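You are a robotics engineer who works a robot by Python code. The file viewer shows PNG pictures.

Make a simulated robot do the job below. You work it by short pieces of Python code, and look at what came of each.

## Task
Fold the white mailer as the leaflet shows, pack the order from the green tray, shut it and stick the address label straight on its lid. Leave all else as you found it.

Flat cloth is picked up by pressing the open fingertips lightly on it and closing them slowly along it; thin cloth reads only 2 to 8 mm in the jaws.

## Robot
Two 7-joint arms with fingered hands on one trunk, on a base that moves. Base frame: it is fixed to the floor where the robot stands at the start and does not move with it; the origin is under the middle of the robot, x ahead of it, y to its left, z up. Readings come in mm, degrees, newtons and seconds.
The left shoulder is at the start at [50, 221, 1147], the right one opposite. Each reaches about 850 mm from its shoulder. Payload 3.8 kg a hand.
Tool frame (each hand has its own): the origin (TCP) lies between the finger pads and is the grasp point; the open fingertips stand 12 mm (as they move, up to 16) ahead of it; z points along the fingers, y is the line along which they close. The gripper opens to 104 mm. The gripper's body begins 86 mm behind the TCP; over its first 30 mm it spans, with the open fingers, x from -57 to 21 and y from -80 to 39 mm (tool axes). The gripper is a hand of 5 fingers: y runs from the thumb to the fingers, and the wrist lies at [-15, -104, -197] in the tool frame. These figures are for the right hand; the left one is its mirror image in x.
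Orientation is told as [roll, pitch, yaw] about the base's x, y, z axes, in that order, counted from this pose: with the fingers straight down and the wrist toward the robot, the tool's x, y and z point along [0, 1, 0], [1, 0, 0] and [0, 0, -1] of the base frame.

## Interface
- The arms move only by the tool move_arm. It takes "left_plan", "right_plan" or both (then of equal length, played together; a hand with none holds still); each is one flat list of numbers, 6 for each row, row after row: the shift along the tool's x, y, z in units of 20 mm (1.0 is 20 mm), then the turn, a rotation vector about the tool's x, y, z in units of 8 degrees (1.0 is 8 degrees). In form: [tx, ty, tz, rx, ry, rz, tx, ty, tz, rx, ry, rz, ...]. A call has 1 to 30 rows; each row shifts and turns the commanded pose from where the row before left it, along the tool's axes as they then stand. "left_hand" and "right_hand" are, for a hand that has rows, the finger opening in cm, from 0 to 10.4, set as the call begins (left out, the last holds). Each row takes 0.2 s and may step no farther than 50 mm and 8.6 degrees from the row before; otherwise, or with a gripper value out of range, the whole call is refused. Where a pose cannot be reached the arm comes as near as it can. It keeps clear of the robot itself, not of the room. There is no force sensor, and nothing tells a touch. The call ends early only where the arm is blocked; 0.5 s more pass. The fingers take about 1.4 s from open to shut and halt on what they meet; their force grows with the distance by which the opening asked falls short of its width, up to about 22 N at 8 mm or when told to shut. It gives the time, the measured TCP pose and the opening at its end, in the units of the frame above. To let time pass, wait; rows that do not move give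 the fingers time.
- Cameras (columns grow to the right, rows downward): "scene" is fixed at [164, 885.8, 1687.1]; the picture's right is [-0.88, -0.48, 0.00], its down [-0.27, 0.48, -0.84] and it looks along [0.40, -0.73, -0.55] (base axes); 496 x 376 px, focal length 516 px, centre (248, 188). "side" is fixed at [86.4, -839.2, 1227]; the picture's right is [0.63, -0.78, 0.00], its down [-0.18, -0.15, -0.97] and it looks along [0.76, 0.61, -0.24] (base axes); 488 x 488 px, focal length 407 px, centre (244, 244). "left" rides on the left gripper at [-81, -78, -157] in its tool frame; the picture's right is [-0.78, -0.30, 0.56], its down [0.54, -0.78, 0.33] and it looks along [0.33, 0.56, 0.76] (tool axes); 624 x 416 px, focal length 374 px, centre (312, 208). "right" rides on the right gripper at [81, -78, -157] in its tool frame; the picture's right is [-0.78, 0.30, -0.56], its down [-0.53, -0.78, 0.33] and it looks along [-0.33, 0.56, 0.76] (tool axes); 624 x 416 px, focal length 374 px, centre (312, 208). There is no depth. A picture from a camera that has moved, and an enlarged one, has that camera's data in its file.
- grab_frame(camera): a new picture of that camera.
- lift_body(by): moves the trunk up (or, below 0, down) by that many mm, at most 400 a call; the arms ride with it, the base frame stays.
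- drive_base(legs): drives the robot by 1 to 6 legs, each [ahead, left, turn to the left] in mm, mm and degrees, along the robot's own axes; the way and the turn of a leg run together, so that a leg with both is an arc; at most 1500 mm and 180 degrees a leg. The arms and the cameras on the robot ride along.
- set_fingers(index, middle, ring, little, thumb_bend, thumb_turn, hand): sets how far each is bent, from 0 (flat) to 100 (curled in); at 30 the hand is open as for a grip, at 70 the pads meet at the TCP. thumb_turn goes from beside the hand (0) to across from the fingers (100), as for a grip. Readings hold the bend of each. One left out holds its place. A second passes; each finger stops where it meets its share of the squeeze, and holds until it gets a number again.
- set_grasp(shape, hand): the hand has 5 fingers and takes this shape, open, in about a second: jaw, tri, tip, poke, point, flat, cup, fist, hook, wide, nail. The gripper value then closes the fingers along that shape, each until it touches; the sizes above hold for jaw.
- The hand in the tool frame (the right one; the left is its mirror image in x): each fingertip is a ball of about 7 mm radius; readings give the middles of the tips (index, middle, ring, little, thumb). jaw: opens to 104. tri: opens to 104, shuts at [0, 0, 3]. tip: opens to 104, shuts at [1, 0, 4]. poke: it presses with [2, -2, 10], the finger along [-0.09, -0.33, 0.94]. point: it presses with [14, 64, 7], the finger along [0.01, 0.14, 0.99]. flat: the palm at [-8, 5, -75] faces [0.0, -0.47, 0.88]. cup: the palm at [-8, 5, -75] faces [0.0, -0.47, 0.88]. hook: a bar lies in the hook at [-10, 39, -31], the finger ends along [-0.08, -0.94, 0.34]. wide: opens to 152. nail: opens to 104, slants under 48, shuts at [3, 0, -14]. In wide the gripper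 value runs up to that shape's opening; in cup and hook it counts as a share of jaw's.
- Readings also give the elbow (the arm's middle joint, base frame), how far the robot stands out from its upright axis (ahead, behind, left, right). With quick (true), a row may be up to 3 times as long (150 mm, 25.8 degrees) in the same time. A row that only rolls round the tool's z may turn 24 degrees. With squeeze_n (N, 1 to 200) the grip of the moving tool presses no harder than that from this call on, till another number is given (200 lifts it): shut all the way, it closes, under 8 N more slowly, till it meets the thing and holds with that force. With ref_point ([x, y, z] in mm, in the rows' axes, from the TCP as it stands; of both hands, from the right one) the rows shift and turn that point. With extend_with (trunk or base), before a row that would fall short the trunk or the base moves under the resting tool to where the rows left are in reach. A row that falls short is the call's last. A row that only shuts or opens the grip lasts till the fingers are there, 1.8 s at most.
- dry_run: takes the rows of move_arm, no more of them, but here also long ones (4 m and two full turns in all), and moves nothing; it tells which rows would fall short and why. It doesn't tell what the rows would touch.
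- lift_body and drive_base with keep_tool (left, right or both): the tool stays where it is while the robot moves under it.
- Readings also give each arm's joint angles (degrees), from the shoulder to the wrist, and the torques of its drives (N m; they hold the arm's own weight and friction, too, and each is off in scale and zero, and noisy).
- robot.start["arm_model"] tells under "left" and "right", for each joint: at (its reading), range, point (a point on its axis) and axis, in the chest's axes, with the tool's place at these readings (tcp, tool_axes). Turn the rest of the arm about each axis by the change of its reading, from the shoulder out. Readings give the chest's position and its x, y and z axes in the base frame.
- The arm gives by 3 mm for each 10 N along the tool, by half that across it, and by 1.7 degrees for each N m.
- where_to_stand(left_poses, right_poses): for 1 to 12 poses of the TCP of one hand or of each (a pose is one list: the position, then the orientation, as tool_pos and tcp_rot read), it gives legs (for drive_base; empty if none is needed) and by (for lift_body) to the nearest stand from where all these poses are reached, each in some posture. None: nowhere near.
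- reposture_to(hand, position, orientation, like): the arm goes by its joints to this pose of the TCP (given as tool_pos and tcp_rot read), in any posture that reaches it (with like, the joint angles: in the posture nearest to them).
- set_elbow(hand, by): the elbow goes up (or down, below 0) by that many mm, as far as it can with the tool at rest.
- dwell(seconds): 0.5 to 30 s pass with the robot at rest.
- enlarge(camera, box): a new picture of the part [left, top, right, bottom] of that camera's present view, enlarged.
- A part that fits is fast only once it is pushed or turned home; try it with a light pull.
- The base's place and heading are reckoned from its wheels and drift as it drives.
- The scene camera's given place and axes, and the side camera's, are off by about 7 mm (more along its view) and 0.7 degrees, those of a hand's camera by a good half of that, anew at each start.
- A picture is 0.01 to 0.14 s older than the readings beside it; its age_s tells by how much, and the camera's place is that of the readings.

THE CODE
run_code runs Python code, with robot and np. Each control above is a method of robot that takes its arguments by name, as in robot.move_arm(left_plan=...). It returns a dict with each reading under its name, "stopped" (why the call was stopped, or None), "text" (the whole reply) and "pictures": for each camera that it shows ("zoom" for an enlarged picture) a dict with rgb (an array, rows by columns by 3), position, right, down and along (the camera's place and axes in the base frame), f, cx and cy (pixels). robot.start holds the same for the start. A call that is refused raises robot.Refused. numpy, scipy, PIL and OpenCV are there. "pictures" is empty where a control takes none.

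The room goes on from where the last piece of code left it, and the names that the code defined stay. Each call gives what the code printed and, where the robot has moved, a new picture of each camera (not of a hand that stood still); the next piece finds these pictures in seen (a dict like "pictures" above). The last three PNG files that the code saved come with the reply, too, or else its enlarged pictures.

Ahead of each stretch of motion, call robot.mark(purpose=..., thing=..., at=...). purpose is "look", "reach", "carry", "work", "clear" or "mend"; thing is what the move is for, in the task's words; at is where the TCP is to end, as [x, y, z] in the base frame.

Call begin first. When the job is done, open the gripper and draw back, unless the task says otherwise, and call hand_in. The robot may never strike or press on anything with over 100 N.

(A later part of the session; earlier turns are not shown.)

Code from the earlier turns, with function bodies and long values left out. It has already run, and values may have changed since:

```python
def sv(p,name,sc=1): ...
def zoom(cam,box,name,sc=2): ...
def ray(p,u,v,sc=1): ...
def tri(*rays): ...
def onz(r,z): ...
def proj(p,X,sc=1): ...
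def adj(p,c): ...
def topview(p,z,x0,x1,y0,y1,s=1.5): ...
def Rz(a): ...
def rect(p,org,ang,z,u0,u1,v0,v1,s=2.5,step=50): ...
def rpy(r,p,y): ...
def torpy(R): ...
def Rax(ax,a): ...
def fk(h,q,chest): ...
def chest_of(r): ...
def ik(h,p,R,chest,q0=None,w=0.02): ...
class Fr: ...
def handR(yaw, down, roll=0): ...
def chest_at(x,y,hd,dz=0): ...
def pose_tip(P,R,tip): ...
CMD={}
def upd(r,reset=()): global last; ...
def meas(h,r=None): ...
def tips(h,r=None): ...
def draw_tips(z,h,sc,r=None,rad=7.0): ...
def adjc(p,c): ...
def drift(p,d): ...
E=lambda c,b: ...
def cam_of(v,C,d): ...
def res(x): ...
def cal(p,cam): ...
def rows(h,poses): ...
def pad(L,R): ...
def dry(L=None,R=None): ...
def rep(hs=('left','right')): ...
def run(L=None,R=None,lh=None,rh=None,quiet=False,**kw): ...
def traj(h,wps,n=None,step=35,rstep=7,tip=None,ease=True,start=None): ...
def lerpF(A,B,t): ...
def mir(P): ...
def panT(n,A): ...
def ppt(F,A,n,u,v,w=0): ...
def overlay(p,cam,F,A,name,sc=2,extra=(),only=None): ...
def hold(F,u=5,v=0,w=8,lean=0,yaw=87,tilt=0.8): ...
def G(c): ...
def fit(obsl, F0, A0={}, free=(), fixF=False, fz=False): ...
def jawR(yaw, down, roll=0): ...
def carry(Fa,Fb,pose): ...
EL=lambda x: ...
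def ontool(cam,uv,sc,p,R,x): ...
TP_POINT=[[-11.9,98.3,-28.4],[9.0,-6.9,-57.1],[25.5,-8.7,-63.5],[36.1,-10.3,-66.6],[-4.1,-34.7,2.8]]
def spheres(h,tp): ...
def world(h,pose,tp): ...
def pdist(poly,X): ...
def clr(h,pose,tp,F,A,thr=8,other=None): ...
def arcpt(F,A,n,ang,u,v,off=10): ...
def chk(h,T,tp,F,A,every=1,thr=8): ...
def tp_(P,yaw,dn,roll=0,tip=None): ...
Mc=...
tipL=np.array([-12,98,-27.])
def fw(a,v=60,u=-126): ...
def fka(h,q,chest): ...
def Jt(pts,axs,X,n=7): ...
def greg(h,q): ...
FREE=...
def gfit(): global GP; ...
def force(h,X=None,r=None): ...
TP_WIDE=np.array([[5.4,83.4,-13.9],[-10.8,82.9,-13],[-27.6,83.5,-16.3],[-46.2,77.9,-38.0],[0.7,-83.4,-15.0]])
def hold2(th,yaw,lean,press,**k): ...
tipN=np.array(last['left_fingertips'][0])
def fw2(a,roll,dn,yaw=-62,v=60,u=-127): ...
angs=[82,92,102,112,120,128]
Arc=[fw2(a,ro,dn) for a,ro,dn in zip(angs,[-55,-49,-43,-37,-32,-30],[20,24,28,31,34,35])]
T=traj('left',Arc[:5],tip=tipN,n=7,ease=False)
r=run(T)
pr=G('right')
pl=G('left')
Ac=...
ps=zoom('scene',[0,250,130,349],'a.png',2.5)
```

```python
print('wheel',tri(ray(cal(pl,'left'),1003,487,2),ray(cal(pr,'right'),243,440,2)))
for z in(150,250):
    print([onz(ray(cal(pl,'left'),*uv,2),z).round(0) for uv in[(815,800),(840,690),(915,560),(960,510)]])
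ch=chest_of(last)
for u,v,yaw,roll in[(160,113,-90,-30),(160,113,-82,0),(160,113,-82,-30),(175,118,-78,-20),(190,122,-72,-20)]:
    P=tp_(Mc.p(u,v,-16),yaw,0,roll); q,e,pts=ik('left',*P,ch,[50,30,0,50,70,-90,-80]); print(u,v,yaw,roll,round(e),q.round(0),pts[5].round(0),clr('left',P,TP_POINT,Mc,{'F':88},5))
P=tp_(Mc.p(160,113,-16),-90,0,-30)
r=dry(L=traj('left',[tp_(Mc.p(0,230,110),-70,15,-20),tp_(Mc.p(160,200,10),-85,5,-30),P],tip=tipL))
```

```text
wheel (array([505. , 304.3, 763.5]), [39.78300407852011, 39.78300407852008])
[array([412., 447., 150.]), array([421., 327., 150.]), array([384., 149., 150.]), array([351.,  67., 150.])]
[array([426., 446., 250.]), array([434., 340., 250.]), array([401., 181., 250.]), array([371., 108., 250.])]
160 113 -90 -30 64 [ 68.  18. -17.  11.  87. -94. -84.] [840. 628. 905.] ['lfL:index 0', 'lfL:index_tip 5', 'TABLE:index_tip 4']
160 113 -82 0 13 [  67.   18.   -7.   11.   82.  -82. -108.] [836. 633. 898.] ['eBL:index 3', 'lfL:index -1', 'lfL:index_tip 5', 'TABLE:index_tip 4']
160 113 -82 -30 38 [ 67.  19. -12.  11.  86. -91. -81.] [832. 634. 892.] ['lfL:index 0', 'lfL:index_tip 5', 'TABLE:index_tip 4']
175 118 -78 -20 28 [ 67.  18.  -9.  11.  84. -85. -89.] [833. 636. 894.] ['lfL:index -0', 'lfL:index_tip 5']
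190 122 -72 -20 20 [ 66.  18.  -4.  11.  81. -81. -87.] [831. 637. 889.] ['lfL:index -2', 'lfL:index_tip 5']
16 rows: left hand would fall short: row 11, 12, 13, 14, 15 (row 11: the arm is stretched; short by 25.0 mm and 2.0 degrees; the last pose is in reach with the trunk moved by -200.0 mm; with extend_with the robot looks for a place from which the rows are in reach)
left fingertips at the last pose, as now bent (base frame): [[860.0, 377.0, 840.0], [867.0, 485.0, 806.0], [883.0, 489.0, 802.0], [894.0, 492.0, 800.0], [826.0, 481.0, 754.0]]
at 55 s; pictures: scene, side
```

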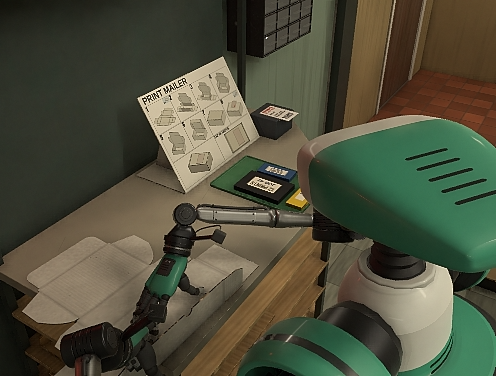

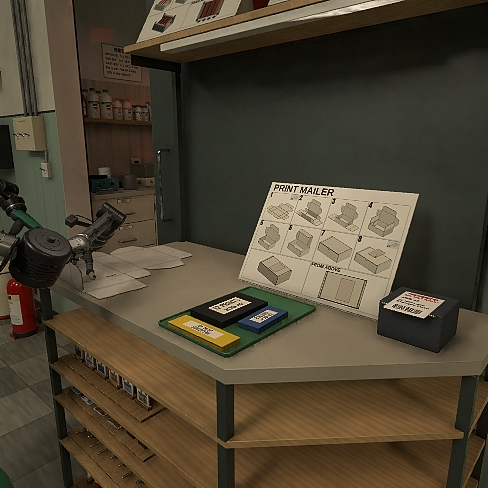

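```python
tipL=np.array([-12,99,-28.])
def dirR(f,roll=0):
    f=np.asarray(f,float); f=f/np.linalg.norm(f)
    return handR(np.degrees(np.arctan2(f[1],f[0])),-np.degrees(np.arcsin(f[2])),roll)
def bw(a,F=None):
    F=F or Mc
    k=[0,20,40,60,90,120]; u=np.interp(a,k,[203,198,190,180,172,170]); v=np.interp(a,k,[127,116,102,93,90,90]); psi=np.radians(np.interp(a,k,[33,29,22,12,0,-5]))
    R,t=panT('B',{'B':a}); f=F.R@R@np.array([np.sin(psi),-np.cos(psi),np.interp(a,[0,60,120],[0.08,0.08,0.05])])
    return pose_tip(ppt(F,{'B':a},'B',u,v,-10),dirR(f,np.interp(a,[0,60,120],[-10,10,10])),tipL)
Ac={'F':88}
H2=hold2(Mc.p(18,-102,0)[:2],Mc.ang+90,38,8); oth=world('right',H2,TP_WIDE); print(Mc.inv(H2[0]+TP_WIDE@H2[1].T))
print(ik('right',*H2,ch,last['right_joint angles']))
q=[50,30,0,50,70,-90,-80]
for a in[-3,0,10,20,30,45,60,75,90,105,120]:
    P=bw(a); q,e,pts=ik('left',*P,ch,q); A=dict(Ac,B=max(a,0))
    print(a,round(e),q.round(0),clr('left',P,TP_POINT,Mc,A,5,oth),[c for c in clr('right',H2,TP_WIDE,Mc,A,8) if c[:2] not in('ba','TA')])
```

```text
[[  15.    64.8   -1. ]
 [  28.3   64.1    8.3]
 [  39.5   64.4   21.2]
 [  40.8   58.2   49.6]
 [  18.  -102.    -1. ]]
(array([ 48.3,  32.8, -57.4, 107.7,  45.6, -49.5, -44.1]), np.float64(0.011621624919670585), array([[ 220.8,  158.8, 1146.5],
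       [ 210.9,   90.6, 1146.5],
       [ 251.2,   36.7, 1090.2],
       [ 368.8,  -70.9,  959. ],
       [ 454.3,   -3.3,  961.4],
       [ 593.2,  165.7, 1004.8],
       [ 623.8,  196.4,  970.9]]))
-3 0 [ 57.  16.   7.  24.  77. -73. -89.] ['lfL:index 2'] ['SR:thumb_tip 5']
0 0 [ 59.  16.   7.  21.  78. -74. -91.] ['lfL:index -4', 'lfL:index_tip 0'] ['SR:thumb_tip 5']
10 3 [  65.   16.    9.   11.   81.  -75. -101.] ['lfL:index -4', 'lfL:index_tip 0'] ['SR:thumb_tip 5']
20 7 [  65.   16.    9.   11.   83.  -78. -106.] ['lfL:index -4', 'lfL:index_tip 0'] ['SR:thumb_tip 5']
30 12 [  66.   16.    8.   11.   85.  -82. -109.] ['lid:index_tip 1', 'lfL:index -4', 'lfL:index_tip 0'] ['SR:thumb_tip 5']
45 16 [  69.   16.    1.   11.   89.  -88. -112.] ['lid:index 0', 'lid:index_tip 0', 'lfL:index -3', 'lfL:index_tip 1'] ['SR:thumb_tip 5']
60 13 [  72.   17.   -5.   11.   88.  -93. -115.] ['lid:index -1', 'lid:index_tip 0', 'lfL:index -2'] ['SR:thumb_tip 5']
75 0 [  73.   18.   -8.   16.   85.  -98. -112.] ['lid:index -1', 'lid:index_tip 0', 'lfL:index -1'] ['SR:thumb_tip 5']
90 0 [ 58.  21.  -7.  47.  85. -99. -97.] ['lid:index -0', 'lid:index_tip 0', 'lfL:index -0'] ['SR:thumb_tip 5']
105 0 [ 50.  24.  -5.  63.  85. -99. -89.] ['lid:index 0', 'lid:index_tip 0', 'lfL:index 1'] ['SR:thumb_tip 5']
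120 0 [ 41.  26.  -3.  76.  85. -97. -83.] ['lid:index 1', 'lid:index_tip 0', 'lfL:index 2', 'IL:thumb_tip 5'] ['B:little -3', 'B:little_tip -3', 'lid:little -3', 'lid:little_tip 2', 'lid:palm 1', 'SR:thumb_tip 5']
at 55 s; pictures: none, as the robot has not moved
```

```python
def bw(a,F=None):
    F=F or Mc
    k=[0,20,40,60,90,120]; u=np.interp(a,k,[203,198,190,180,172,170]); v=np.interp(a,k,[127,116,102,93,90,90]); psi=np.radians(np.interp(a,k,[37,37,33,24,6,-3]))
    R,t=panT('B',{'B':a}); f=F.R@R@np.array([np.sin(psi),-np.cos(psi),np.interp(a,[0,60,120],[0.13,0.12,0.08])])
    return pose_tip(ppt(F,{'B':a},'B',u,v,-10),dirR(f,np.interp(a,[0,60,120],[-10,5,5])),tipL)
H2=hold2(Mc.p(8,-102,0)[:2],Mc.ang+90,36,8); oth=world('right',H2,TP_WIDE)
q=[50,30,0,50,70,-90,-80]
for a in[-3,0,10,20,30,45,60,75,90,105,120,125]:
    P=bw(a); q,e,pts=ik('left',*P,ch,q); A=dict(Ac,B=max(a,0))
    print(a,round(e),q.round(0),clr('left',P,TP_POINT,Mc,A,5,oth),[c for c in clr('right',H2,TP_WIDE,Mc,A,8) if c[:2] not in('ba','TA','SR')])
p,R=CMD['left']; b0=bw(-4)
Lp=traj('left',[(p+Mc.R@[-12,12,42],R),tp_(Mc.p(20,200,135),-62,18,-20),tp_(Mc.p(170,235,60),-62,5,-15),(b0[0]+Mc.R@[-12,62,-8],b0[1]),b0],tip=tipL,step=32)
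p,R=CMD['right']
Rp=[CMD['right']]*3+traj('right',[(p+[0,0,22],R),hold2(Mc.p(8,-102,0)[:2],Mc.ang+90,36,-12),hold2(Mc.p(8,-102,0)[:2],Mc.ang+90,36,2),H2],n=len(Lp)-3)
chk('left',Lp,TP_POINT,Mc,Ac); print('R'); 
for i,P in enumerate(Rp): print(i,[c for c in clr('right',P,TP_WIDE,Mc,Ac,8,world('left',Lp[i],TP_POINT)) if c[:2] not in('ba','TA','SR')],end='')
r=dry(Lp,Rp)
r=dry(Lp+[bw(a) for a in(5,15,25,35,45,55,65)][:30-len(Lp)])
```

```text
-3 0 [ 49.  15.   9.  36.  79. -70. -85.] ['lfL:index 3', 'IL:cam -8'] ['F:palm 8']
0 0 [ 50.  14.  10.  34.  80. -71. -87.] ['lfL:index -3', 'lfL:index_tip 0', 'IL:cam -7'] ['F:palm 8']
10 0 [ 50.  13.  12.  33.  83. -72. -93.] ['lfL:index -3', 'lfL:index_tip 0', 'IL:cam -11'] ['F:palm 8']
20 0 [ 52.  13.  14.  30.  86. -75. -99.] ['lfL:index -2', 'lfL:index_tip 0', 'IL:cam -13'] ['F:palm 8']
30 0 [  61.   14.   15.   13.   88.  -80. -110.] ['lid:index_tip 1', 'lfL:index -2', 'lfL:index_tip 0', 'IL:cam -9'] ['F:palm 8']
45 11 [  64.   15.   10.   11.   92.  -87. -113.] ['lid:index 0', 'lid:index_tip 0', 'lfL:index -2', 'lfL:index_tip 1', 'IL:cam 1'] ['F:palm 8']
60 17 [  67.   15.    3.   11.   93.  -94. -114.] ['lid:index -1', 'lid:index_tip 0', 'lfL:index -1'] ['F:palm 8']
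75 14 [  72.   17.   -6.   11.   91. -100. -112.] ['lid:index -0', 'lid:index_tip 0', 'lfL:index -0'] ['F:palm 8']
90 0 [  65.   19.   -9.   30.   88. -102. -102.] ['lid:index 0', 'lid:index_tip 0', 'lfL:index 1'] ['F:palm 8']
105 0 [  54.   23.   -7.   53.   88. -102.  -91.] ['lid:index 1', 'lid:index_tip 0', 'eBL:thumb_tip 4', 'lfL:index 2', 'SL:thumb_tip 4'] ['F:palm 8']
120 0 [  45.   26.   -5.   70.   87. -100.  -82.] ['lid:index 1', 'lid:index_tip 0', 'lfL:index 2', 'stL:thumb_tip 3', 'IL:thumb_tip 1'] ['F:palm 8', 'B:little 5', 'B:little_tip 4', 'lid:little 4', 'lid:little_tip 6', 'lid:palm 7']
125 0 [  42.   26.   -5.   73.   87. -100.  -81.] ['lid:index 1', 'lid:index_tip 0', 'eBL:middle 4', 'lfL:index 2', 'stL:thumb_tip 1', 'IL:thumb_tip -2'] ['F:palm 8', 'B:little -1', 'B:little_tip -1', 'lid:little -2', 'lid:little_tip 1', 'lid:palm -3', 'lid:wrist 0', 'tuck:wrist 4', 'lfR:wrist 1']
17 ['IL:cam 6']
18 ['lfL:index 5', 'IL:cam -8']
R
0 []1 []2 []3 []4 []5 []6 []7 []8 []9 []10 []11 []12 []13 []14 []15 []16 []17 []18 ['F:palm 8']19 rows: every row is in reach
left fingertips at the last pose, as now bent (base frame): [[902.0, 386.0, 836.0], [864.0, 486.0, 797.0], [875.0, 498.0, 798.0], [883.0, 506.0, 799.0], [851.0, 467.0, 734.0]]
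right fingertips at the last pose, as now bent (base frame): [[700.0, 346.0, 852.0], [714.0, 346.0, 861.0], [726.0, 344.0, 875.0], [727.0, 337.0, 902.0], [685.0, 179.0, 854.0]]
26 rows: left hand would fall short: row 23, 24, 25, 26 (row 23: the arm is stretched; short by 5.0 mm and 2.0 degrees; the last pose is in reach with the trunk moved by -100.0 mm; with extend_with the robot looks for a place from which the rows are in reach)
left fingertips at the last pose, as now bent (base frame): [[823.0, 361.0, 945.0], [854.0, 451.0, 884.0], [869.0, 456.0, 887.0], [880.0, 459.0, 890.0], [849.0, 423.0, 823.0]]
at 55 s; pictures: scene, side
```

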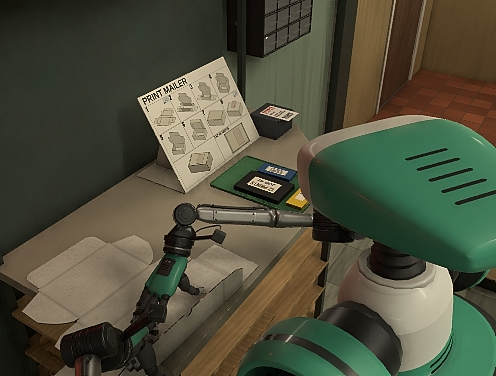

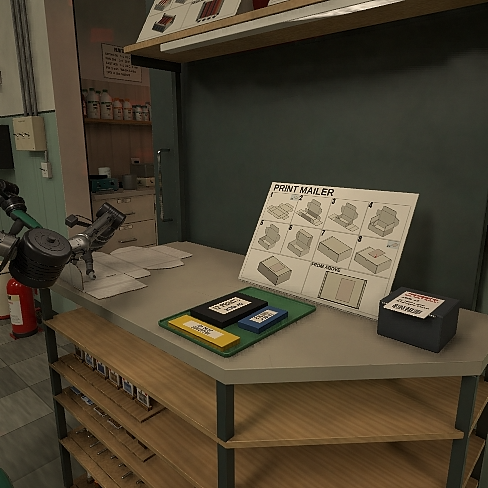

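```python
p,R=CMD['left']
Lp=traj('left',[(p+Mc.R@[-12,12,42],R),tp_(Mc.p(20,200,135),-64,18,-20),tp_(Mc.p(165,245,75),-72,8,-12)],tip=tipL,step=32)
p,R=CMD['right']
Rp=[CMD['right']]*2+traj('right',[(p+[0,0,22],R),hold2(Mc.p(8,-102,0)[:2],Mc.ang+90,36,-16)],n=len(Lp)-2)
chk('left',Lp,TP_POINT,Mc,Ac); r=dry(Lp,Rp)
robot.mark(purpose='reach',thing='back wall of the mailer',at=list(Lp[-1][0]))
r=run(Lp,Rp)
for h in('left','right'): FREE.append((h,r[h+'_joint angles'],r[h+'_joint torques']))
r=robot.lift_body(by=-110,keep_tool='both'); upd(r); print(r['stopped'],r['chest position'],r['chest axes']); rep()
overlay(G('right'),'right',Mc,Ac,'a.png',2); overlay(G('left'),'left',Mc,Ac,'c.png',2); overlay(G('scene'),'scene',Mc,Ac,'b.png',2.5)
```

```text
13 rows: every row is in reach
left fingertips at the last pose, as now bent (base frame): [[878.0, 507.0, 930.0], [861.0, 618.0, 915.0], [875.0, 627.0, 917.0], [885.0, 633.0, 918.0], [838.0, 616.0, 852.0]]
right fingertips at the last pose, as now bent (base frame): [[700.0, 347.0, 876.0], [714.0, 346.0, 885.0], [726.0, 344.0, 899.0], [727.0, 337.0, 926.0], [684.0, 179.0, 878.0]]
t 58.8 chest [203.3, 314.7, 1152.5]
left pos [850.2 587.5 868.2] rpy [-12.8 -19.4 -65.7] err [-0.8  1.6  1.3] [-0.1  0.2  0.3] gap 120.0 
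   q [76.7, 32.9, -27.2, 12.6, 94.6, -91.2, -85.8] tq [17.21, 1.12, 1.13, 5.22, 0.77, -0.44, -0.17] elb [536.6, 637.0, 1079.7] 
   tips [[-11.9, 95.8, -24.7], [9.9, -7.4, -56.8], [25.3, -8.6, -62.1], [35.3, -9.8, -66.9], [0.4, -34.2, 2.6]]
right pos [702.6 263.5 866.2] rpy [-36.   -1.5  83.7] err [-1.1  1.4  0.1] [ 0.2 -0.   0.1] gap 151.5 
   q [55.4, 36.3, -62.4, 111.1, 49.7, -50.2, -38.0] tq [10.39, 2.69, 12.43, 4.14, 0.1, 0.97, -0.05] elb [378.5, -86.5, 990.4] 
   tips [[5.4, 83.4, -13.9], [-10.9, 81.9, -12.3], [-27.6, 83.9, -16.8], [-46.2, 77.9, -38.0], [-0.4, -84.1, -16.0]]
None [249.0, 308.3, 1033.6] [[0.9453, -0.1366, -0.2963], [0.1431, 0.9897, -0.0001], [0.2933, -0.0423, 0.9551]]
left pos [852.3 587.8 867.4] rpy [-13.  -19.5 -66. ] err [1.3 1.9 0.5] [-0.2  0.3 -0.1] gap 120.0 
   q [72.1, 50.0, -21.8, 57.4, 105.5, -93.3, -56.8] tq [14.96, 3.59, 3.89, 3.56, 0.72, -0.11, -0.16] elb [525.0, 712.3, 935.4] 
   tips [[-11.9, 95.8, -24.7], [9.9, -7.4, -56.8], [25.3, -8.6, -62.1], [35.3, -9.8, -66.9], [0.4, -34.2, 2.6]]
right pos [703.5 262.3 868.6] rpy [-36.3  -1.2  83.6] err [-0.2  0.2  2.5] [-0.1 -0.3 -0. ] gap 151.5 
   q [73.0, 36.0, -53.5, 124.4, 56.2, -68.5, -29.1] tq [9.4, 2.5, 11.84, 2.51, -0.06, 0.91, 0.04] elb [447.2, -99.2, 893.6] 
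   tips [[5.4, 83.4, -13.9], [-10.9, 81.9, -12.3], [-27.6, 83.9, -16.8], [-46.2, 77.9, -38.0], [-0.4, -84.1, -16.0]]
at 62 s; pictures: scene, right, left, side, a.png, c.png, b.png
```

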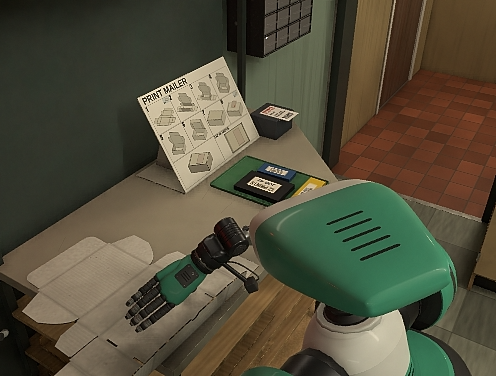

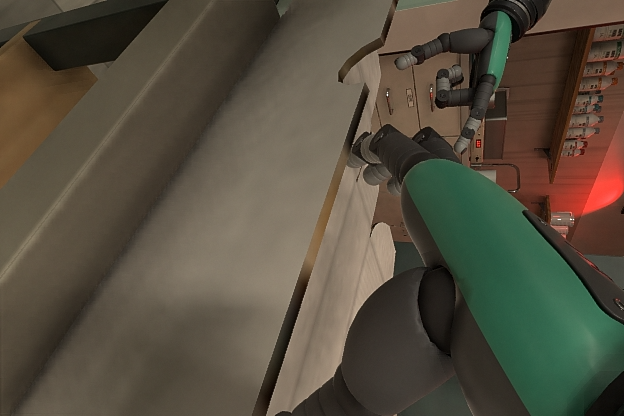

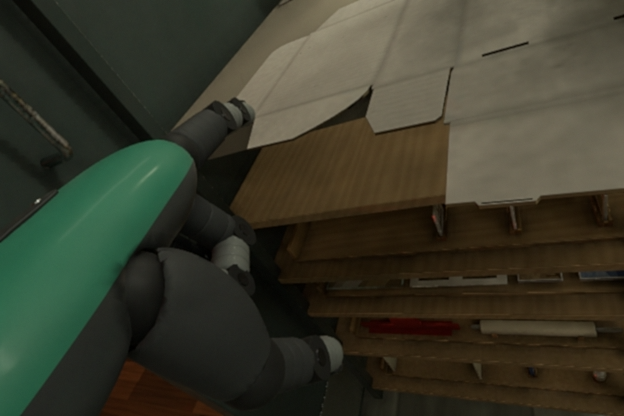

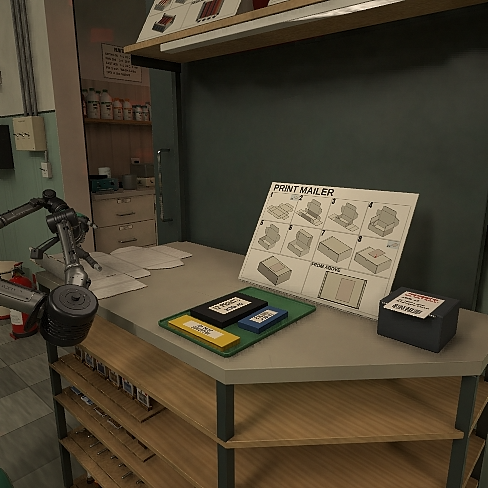

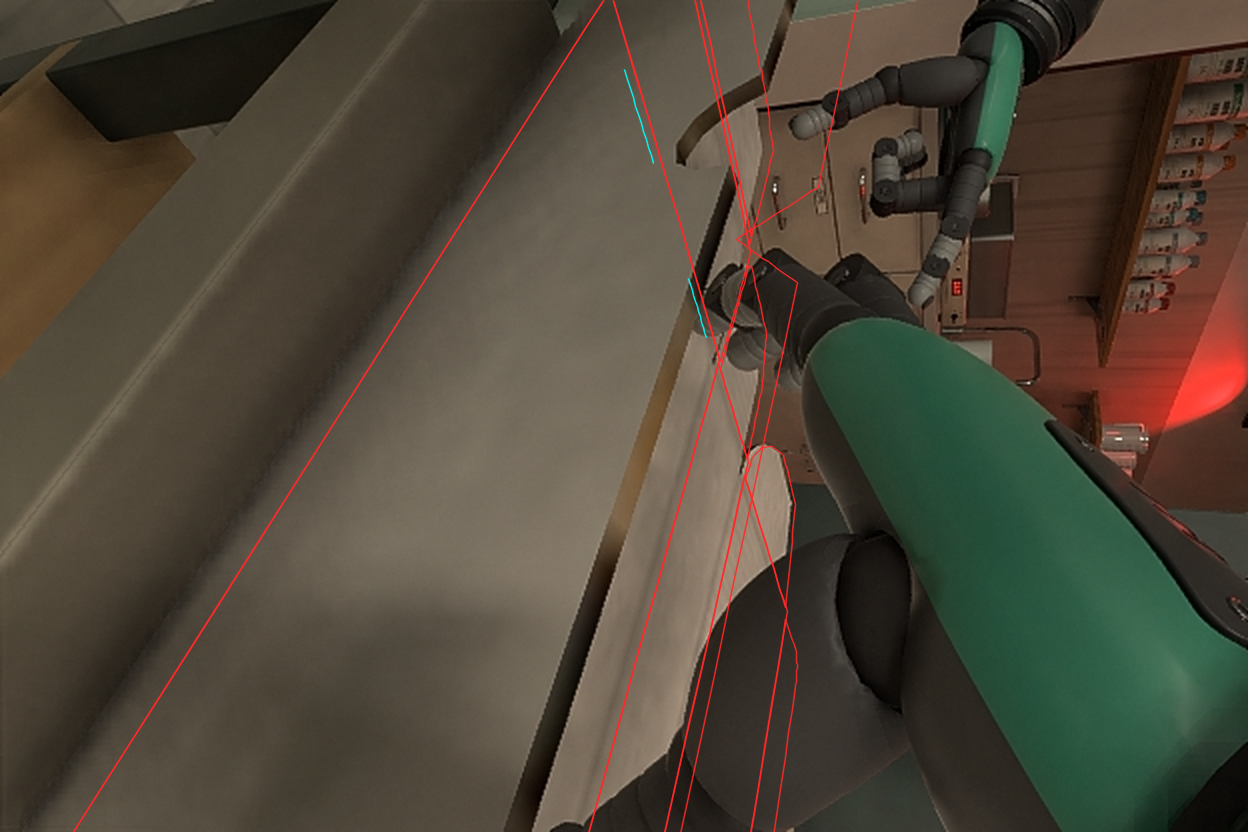

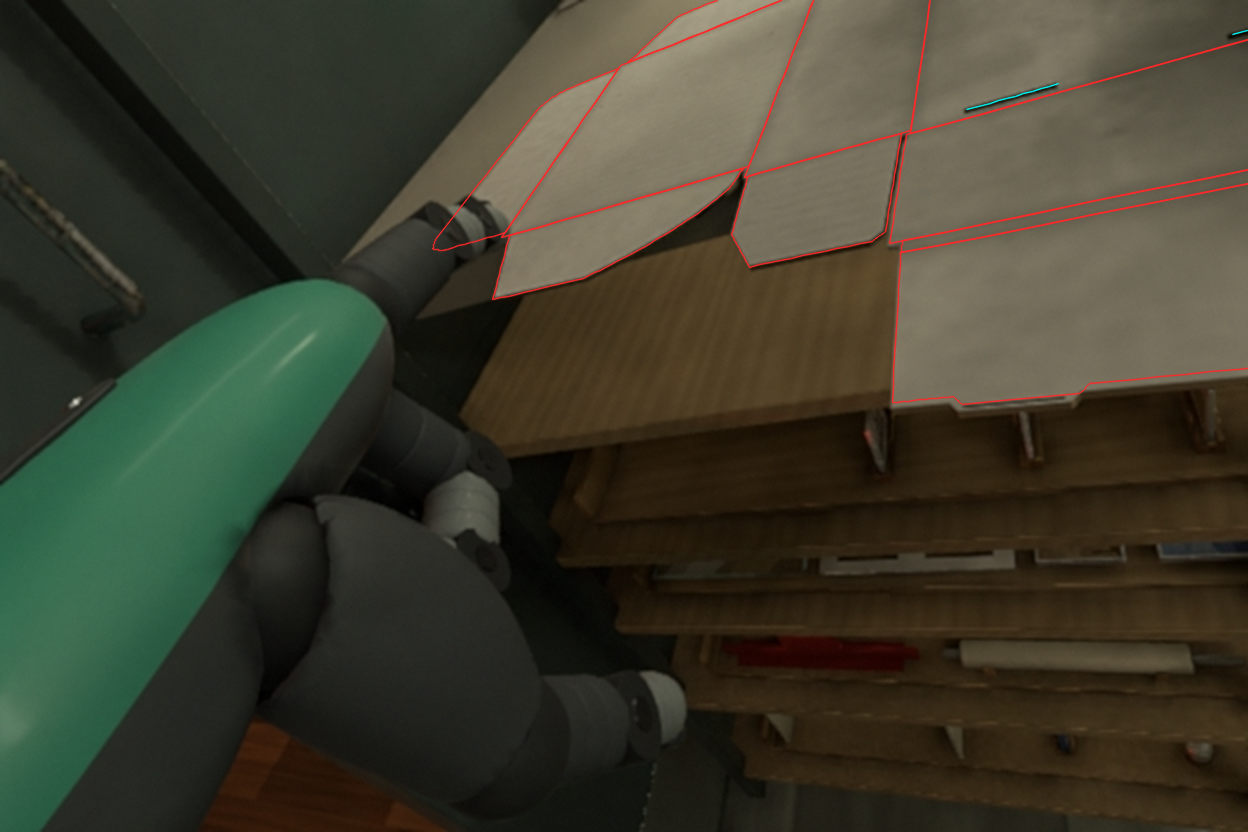

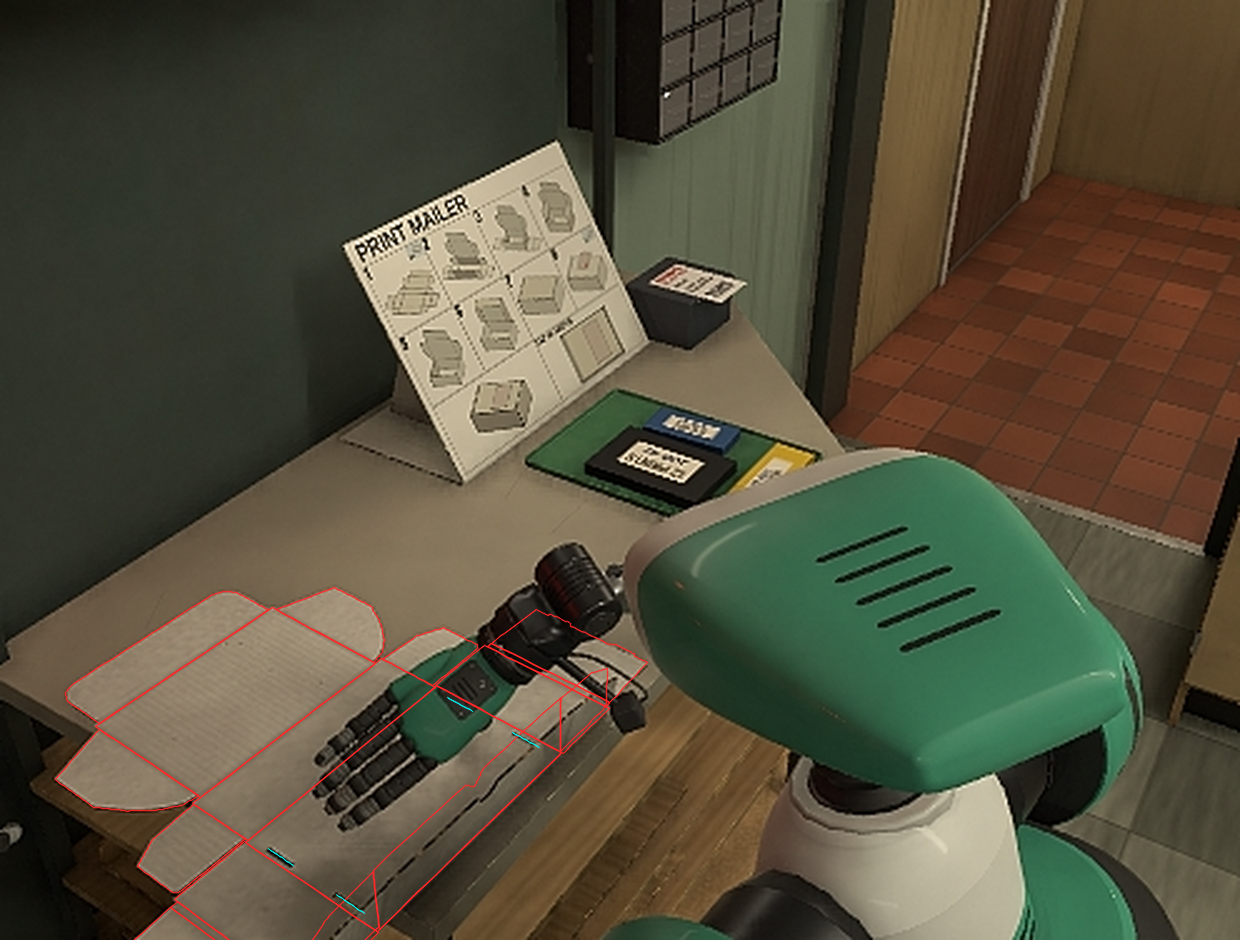

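```python
pr=G('right'); ps=G('scene')
_,Ac=fit([(pr,'right',2,'F',(-144,-11),(740,172)),(pr,'right',2,'F',(-144,11),(775,85))],Mc,{'F':80},free=['F'],fixF=True)
ch=chest_of(last); tipL=np.array([-12,96,-24.])
def bw(a,F=None):
    F=F or Mc
    k=[0,20,40,60,90,120]; u=np.interp(a,k,[186,184,180,176,172,170]); v=np.interp(a,k,[121,112,100,93,90,90]); psi=np.radians(np.interp(a,k,[22,21,18,12,2,-10]))
    R,t=panT('B',{'B':a}); f=F.R@R@np.array([np.sin(psi),-np.cos(psi),np.interp(a,[0,60,120],[0.13,0.12,0.08])])
    return pose_tip(ppt(F,{'B':a},'B',u,v,-10),dirR(f,np.interp(a,[0,60,120],[-10,5,5])),tipL)
q=last['left_joint angles']; tpl=last['left_fingertips']
for a in[-3,0,10,20,30,45,60,75,90,105,120,125]:
    P=bw(a); q,e,pts=ik('left',*P,ch,q); A=dict(Ac,B=max(a,0))
    print(a,round(e),q.round(0),clr('left',P,tpl,Mc,A,5,oth))
b0=bw(-4)
Lp=traj('left',[(b0[0]+Mc.R@[-14,78,4],b0[1]),(b0[0]+Mc.R@[-10,45,-3],b0[1]),b0],tip=tipL,step=25)
Rp=traj('right',[hold2(Mc.p(8,-102,0)[:2],Mc.ang+90,36,0)],n=3)+traj('right',[hold2(Mc.p(8,-102,0)[:2],Mc.ang+90,36,9)],start=hold2(Mc.p(8,-102,0)[:2],Mc.ang+90,36,0),n=2)
chk('left',Lp,tpl,Mc,Ac)
r=dry(Lp+[bw(a) for a in range(3,125,7)],Rp)
```

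```text
F [688.5 282.3 853. ] -6.4 {'F': 72.6} res [13. -2.  6. -8.]
-3 0 [ 58.  35. -20.  59. 109. -76. -69.] ['lfL:index -0']
0 0 [ 59.  35. -19.  59. 109. -77. -70.] ['lfL:index -5', 'lfL:index_tip -0']
10 0 [ 60.  33. -18.  57. 111. -78. -73.] ['lfL:index -5', 'lfL:index_tip -0']
20 0 [ 61.  32. -17.  56. 112. -80. -76.] ['lid:index_tip 3', 'lfL:index -5', 'lfL:index_tip -0']
30 0 [ 63.  31. -17.  55. 114. -82. -79.] ['lid:index 4', 'lid:index_tip -0', 'lfL:index -5', 'lfL:index_tip -0']
45 0 [ 67.  30. -18.  53. 114. -87. -82.] ['lid:index -1', 'lid:index_tip -0', 'lfL:index -4', 'lfL:index_tip 2']
60 0 [ 70.  30. -19.  54. 114. -92. -83.] ['lid:index -2', 'lid:index_tip -0', 'lfL:index -2']
75 0 [ 71.  33. -21.  59. 112. -96. -79.] ['lid:index -1', 'lid:index_tip -0', 'lfL:index -1']
90 0 [ 70.  37. -22.  68. 111. -97. -74.] ['lid:index 0', 'lid:index_tip 0', 'lfL:index 1']
105 0 [ 67.  42. -21.  80. 109. -95. -67.] ['lid:index 1', 'lid:index_tip 0', 'lfL:index 2']
120 0 [ 61.  49. -19.  94. 107. -91. -58.] ['lid:index 2', 'lid:index_tip 0', 'lfL:index 3']
125 0 [ 58.  51. -17.  97. 108. -89. -57.] ['lid:index 2', 'lid:index_tip 0', 'lfL:index 3']
7 ['lfL:index 4']
8 ['lfL:index 2', 'lfL:index_tip 7']
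27 rows: every row is in reach
left fingertips at the last pose, as now bent (base frame): [[730.0, 369.0, 942.0], [762.0, 475.0, 944.0], [777.0, 476.0, 949.0], [788.0, 477.0, 955.0], [760.0, 484.0, 878.0]]
right fingertips at the last pose, as now bent (base frame): [[700.0, 347.0, 852.0], [714.0, 345.0, 861.0], [725.0, 344.0, 874.0], [727.0, 338.0, 901.0], [685.0, 180.0, 853.0]]
at 62 s; pictures: scene, side
```

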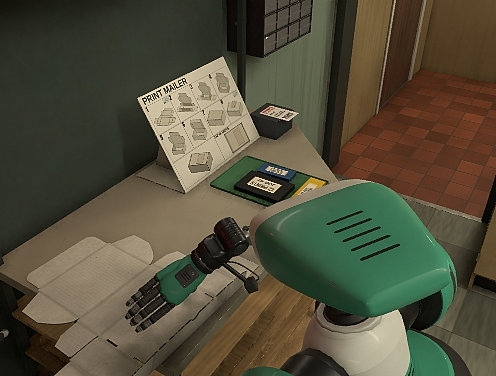

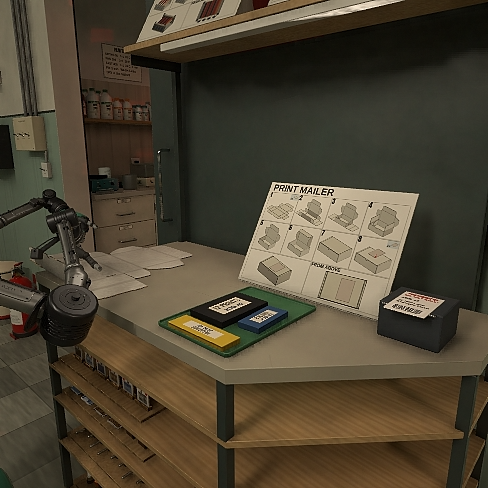

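```python
def bw(a,F=None):
    F=F or Mc
    k=[0,20,40,60,90,120]; u=np.interp(a,k,[186,184,180,176,172,170]); v=np.interp(a,k,[120,111,100,93,90,90]); psi=np.radians(np.interp(a,k,[22,21,18,12,2,-10]))
    R,t=panT('B',{'B':a}); f=F.R@R@np.array([np.sin(psi),-np.cos(psi),np.interp(a,[0,60,120],[0.22,0.16,0.08])])
    return pose_tip(ppt(F,{'B':a},'B',u,v,-10),dirR(f,np.interp(a,[0,60,120],[-15,5,5])),tipL)
b0=bw(-4)
Lp=traj('left',[(b0[0]+Mc.R@[-14,78,4],b0[1]),(b0[0]+Mc.R@[-10,45,-3],b0[1]),b0],tip=tipL,step=25)
Arc=[bw(a) for a in(2,9,17,25,33,41,49)]
chk('left',Lp+Arc,tpl,Mc,lambda i:dict(Ac,B=max(0,(i-len(Lp))*8+1)),thr=4)
robot.mark(purpose='work',thing='back wall of the mailer',at=list(bw(120)[0]))
r=run(Lp+Arc,Rp); print('left pushes',force('left',tipL),'right pushes',force('right'),r['left_bend'],Mc.inv(tips('left'))[0])
A=dict(Ac,B=45)
overlay(G('left'),'left',Mc,A,'c.png',2); overlay(G('scene'),'scene',Mc,A,'b.png',2.5)
```

```text
9 ['lfL:index -5', 'lfL:index_tip -2']
10 ['lfL:index -3', 'lfL:index_tip -0']
11 ['lid:index_tip 3', 'lfL:index -3', 'lfL:index_tip -0']
12 ['lid:index_tip 1', 'lfL:index -3', 'lfL:index_tip -0']
13 ['lid:index 3', 'lid:index_tip -0', 'lfL:index -2', 'lfL:index_tip -0']
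14 ['lid:index 0', 'lid:index_tip -0', 'lfL:index -2', 'lfL:index_tip 1']
15 ['lid:index -1', 'lid:index_tip -0', 'lfL:index -2', 'lfL:index_tip 3']
t 65.4 chest [247.4, 308.3, 1031.5]
left pos [865.6 412.3 840. ] rpy [  1.2 -45.8 -93.9] err [ 0.7  1.7 -0.1] [0.1 0.4 0.3] gap 122.7 
   q [70.9, 27.5, -17.4, 46.2, 113.5, -93.1, -83.7] tq [19.44, 0.72, 2.92, 5.78, 1.41, -0.53, -0.16] elb [563.5, 614.4, 885.5] 
   tips [[-13.1, 99.3, -28.4], [9.9, -7.4, -56.8], [25.3, -8.6, -62.1], [35.3, -9.8, -66.9], [0.4, -34.2, 2.6]]
right pos [702.6 263.9 846.7] rpy [-36.5  -1.5  83.8] err [-1.1  1.8  5.6] [ 0.2 -0.5  0.2] gap 152.0 
   q [70.7, 36.6, -54.6, 124.6, 53.9, -66.1, -29.5] tq [4.6, 3.71, 4.47, 1.02, 0.83, -0.95, 0.07] elb [442.3, -97.9, 885.5] 
   tips [[6.2, 83.3, -14.8], [-10.9, 81.9, -12.3], [-27.6, 83.9, -16.8], [-46.2, 77.9, -38.0], [-0.4, -84.1, -16.0]]
left pushes [-1.8  0.9  1.6] right pushes [ -1.1   0.6 -13.8] [0.0, 100.0, 100.0, 100.0, 58.0, 99.0] [150.   99.3  77.8]
at 66 s; pictures: scene, right, left, side, c.png, b.png
```

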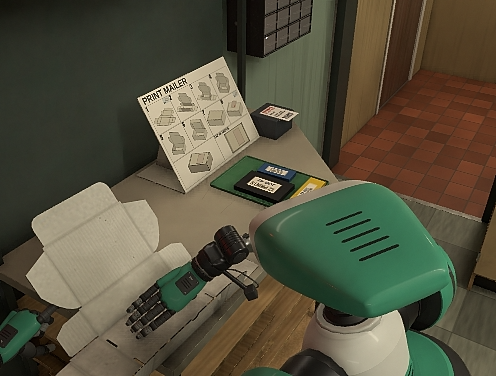

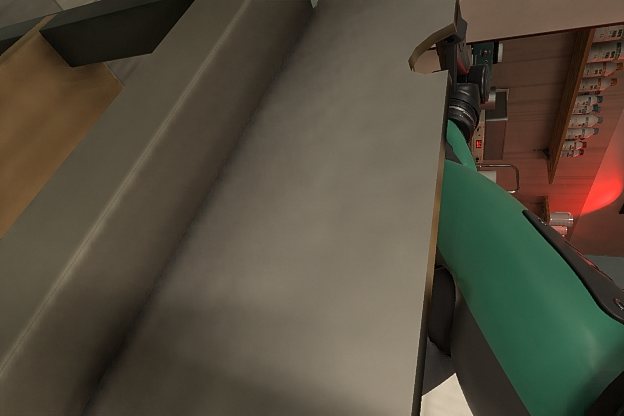

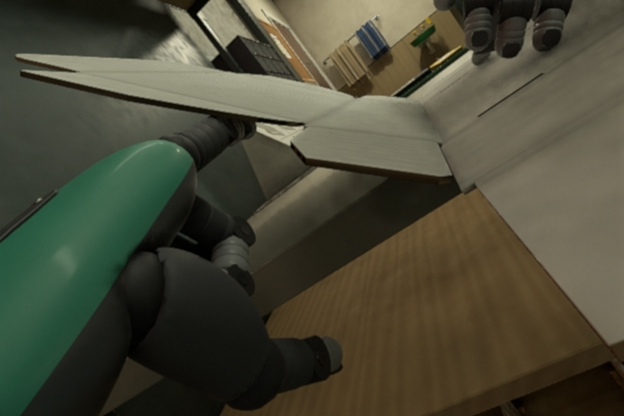

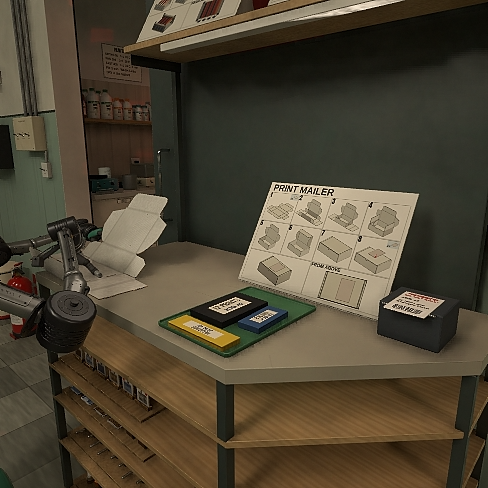

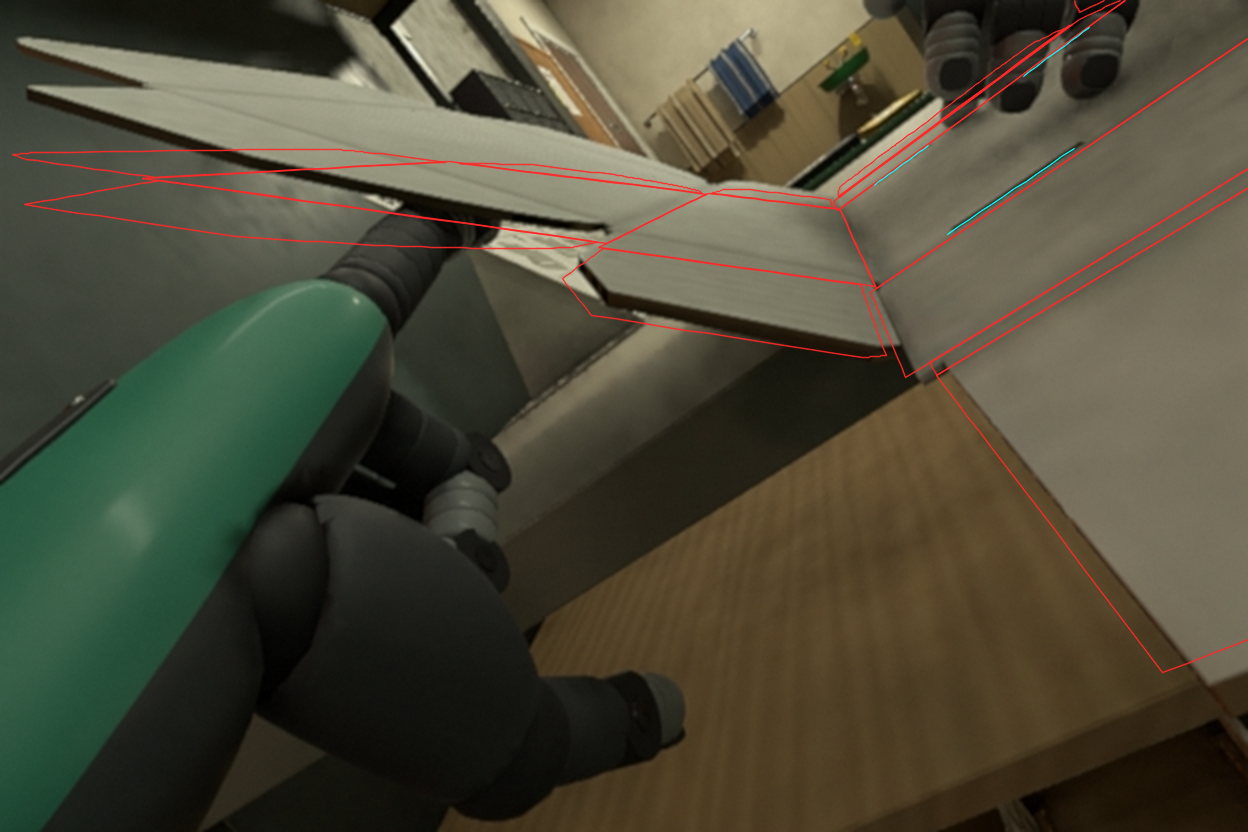

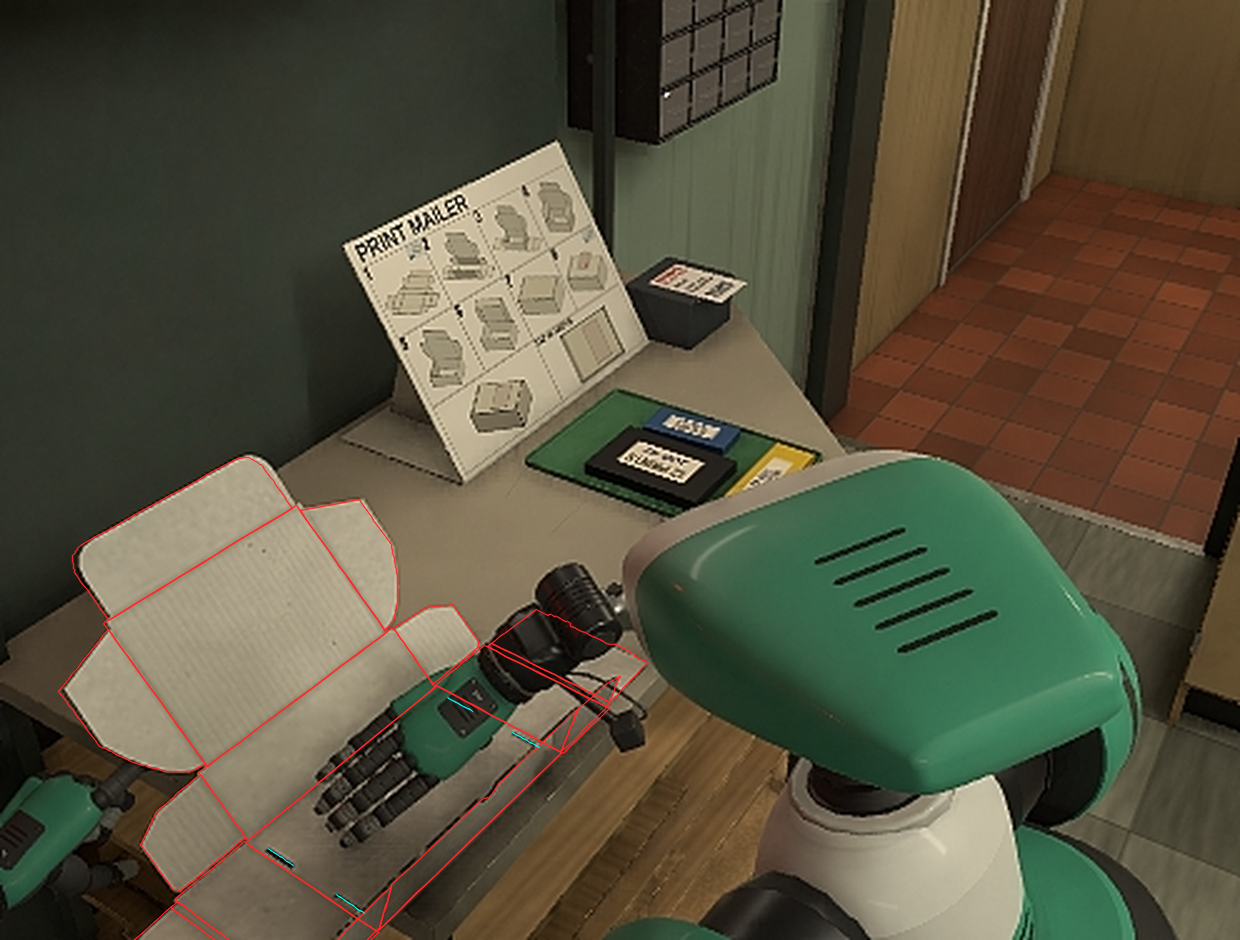

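```python
H3=hold2(Mc.p(6,-102,0)[:2],Mc.ang+90,43,9)
print([c for c in clr('right',H3,TP_WIDE,Mc,dict(Ac,B=122,lid=8),8) if c[:2] not in('ba','SR')])
angs=[56,64,72,80,88,96,103,110,116,121]
Arc=[bw(a) for a in angs]
Rp=traj('right',[H3],n=len(Arc)-2)
r=dry(Arc,Rp)
r=run(Arc,Rp); print('left pushes',force('left',tipL),'right pushes',force('right'),r['left_bend'],Mc.inv(tips('left'))[0])
A=dict(Ac,B=118,lid=8)
overlay(G('left'),'left',Mc,A,'c.png',2); overlay(G('scene'),'scene',Mc,A,'b.png',2.5)
```

```text
['F:wrist 5', 'B:little_tip 8', 'lid:little 7', 'lid:little_tip 7', 'TABLE:thumb_tip -6']
10 rows: every row is in reach
left fingertips at the last pose, as now bent (base frame): [[735.0, 372.0, 937.0], [764.0, 475.0, 945.0], [779.0, 476.0, 950.0], [790.0, 477.0, 956.0], [762.0, 484.0, 879.0]]
right fingertips at the last pose, as now bent (base frame): [[697.0, 347.0, 852.0], [711.0, 345.0, 862.0], [721.0, 345.0, 877.0], [719.0, 338.0, 904.0], [683.0, 180.0, 853.0]]
t 68.4 chest [247.5, 308.4, 1031.1]
left pos [757.3 452.  892.1] rpy [  4.7 -17.1 -97.2] err [1.3 1.3 1.1] [-0.   0.4  0.3] gap 124.9 
   q [60.6, 49.2, -18.0, 94.5, 107.4, -91.4, -57.4] tq [12.77, 3.5, 4.65, 2.56, 0.44, -0.48, -0.33] elb [504.2, 712.7, 891.8] 
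   tips [[-10.7, 99.9, -29.0], [9.9, -7.4, -56.8], [25.3, -8.6, -62.1], [35.3, -9.8, -66.9], [0.4, -34.2, 2.6]]
right pos [702.3 265.1 848.9] rpy [-43.2  -2.2  84. ] err [-0.8  2.9  6.4] [ 0.8 -0.3  0.4] gap 152.0 
   q [68.2, 38.6, -55.5, 128.6, 46.1, -62.5, -29.0] tq [5.07, 4.09, 5.06, 0.79, 0.43, -1.46, 0.14] elb [431.0, -107.1, 879.8] 
   tips [[5.6, 81.4, -14.0], [-10.9, 81.9, -12.3], [-27.6, 83.9, -16.8], [-46.2, 77.9, -38.0], [-0.8, -83.5, -16.2]]
left pushes [-2.2  2.6 -1.2] right pushes [ -2.1  -3.2 -11.7] [0.0, 100.0, 100.0, 100.0, 58.0, 99.0] [35.2 89.3 95.3]
at 69 s; pictures: scene, right, left, side, c.png, b.png
```

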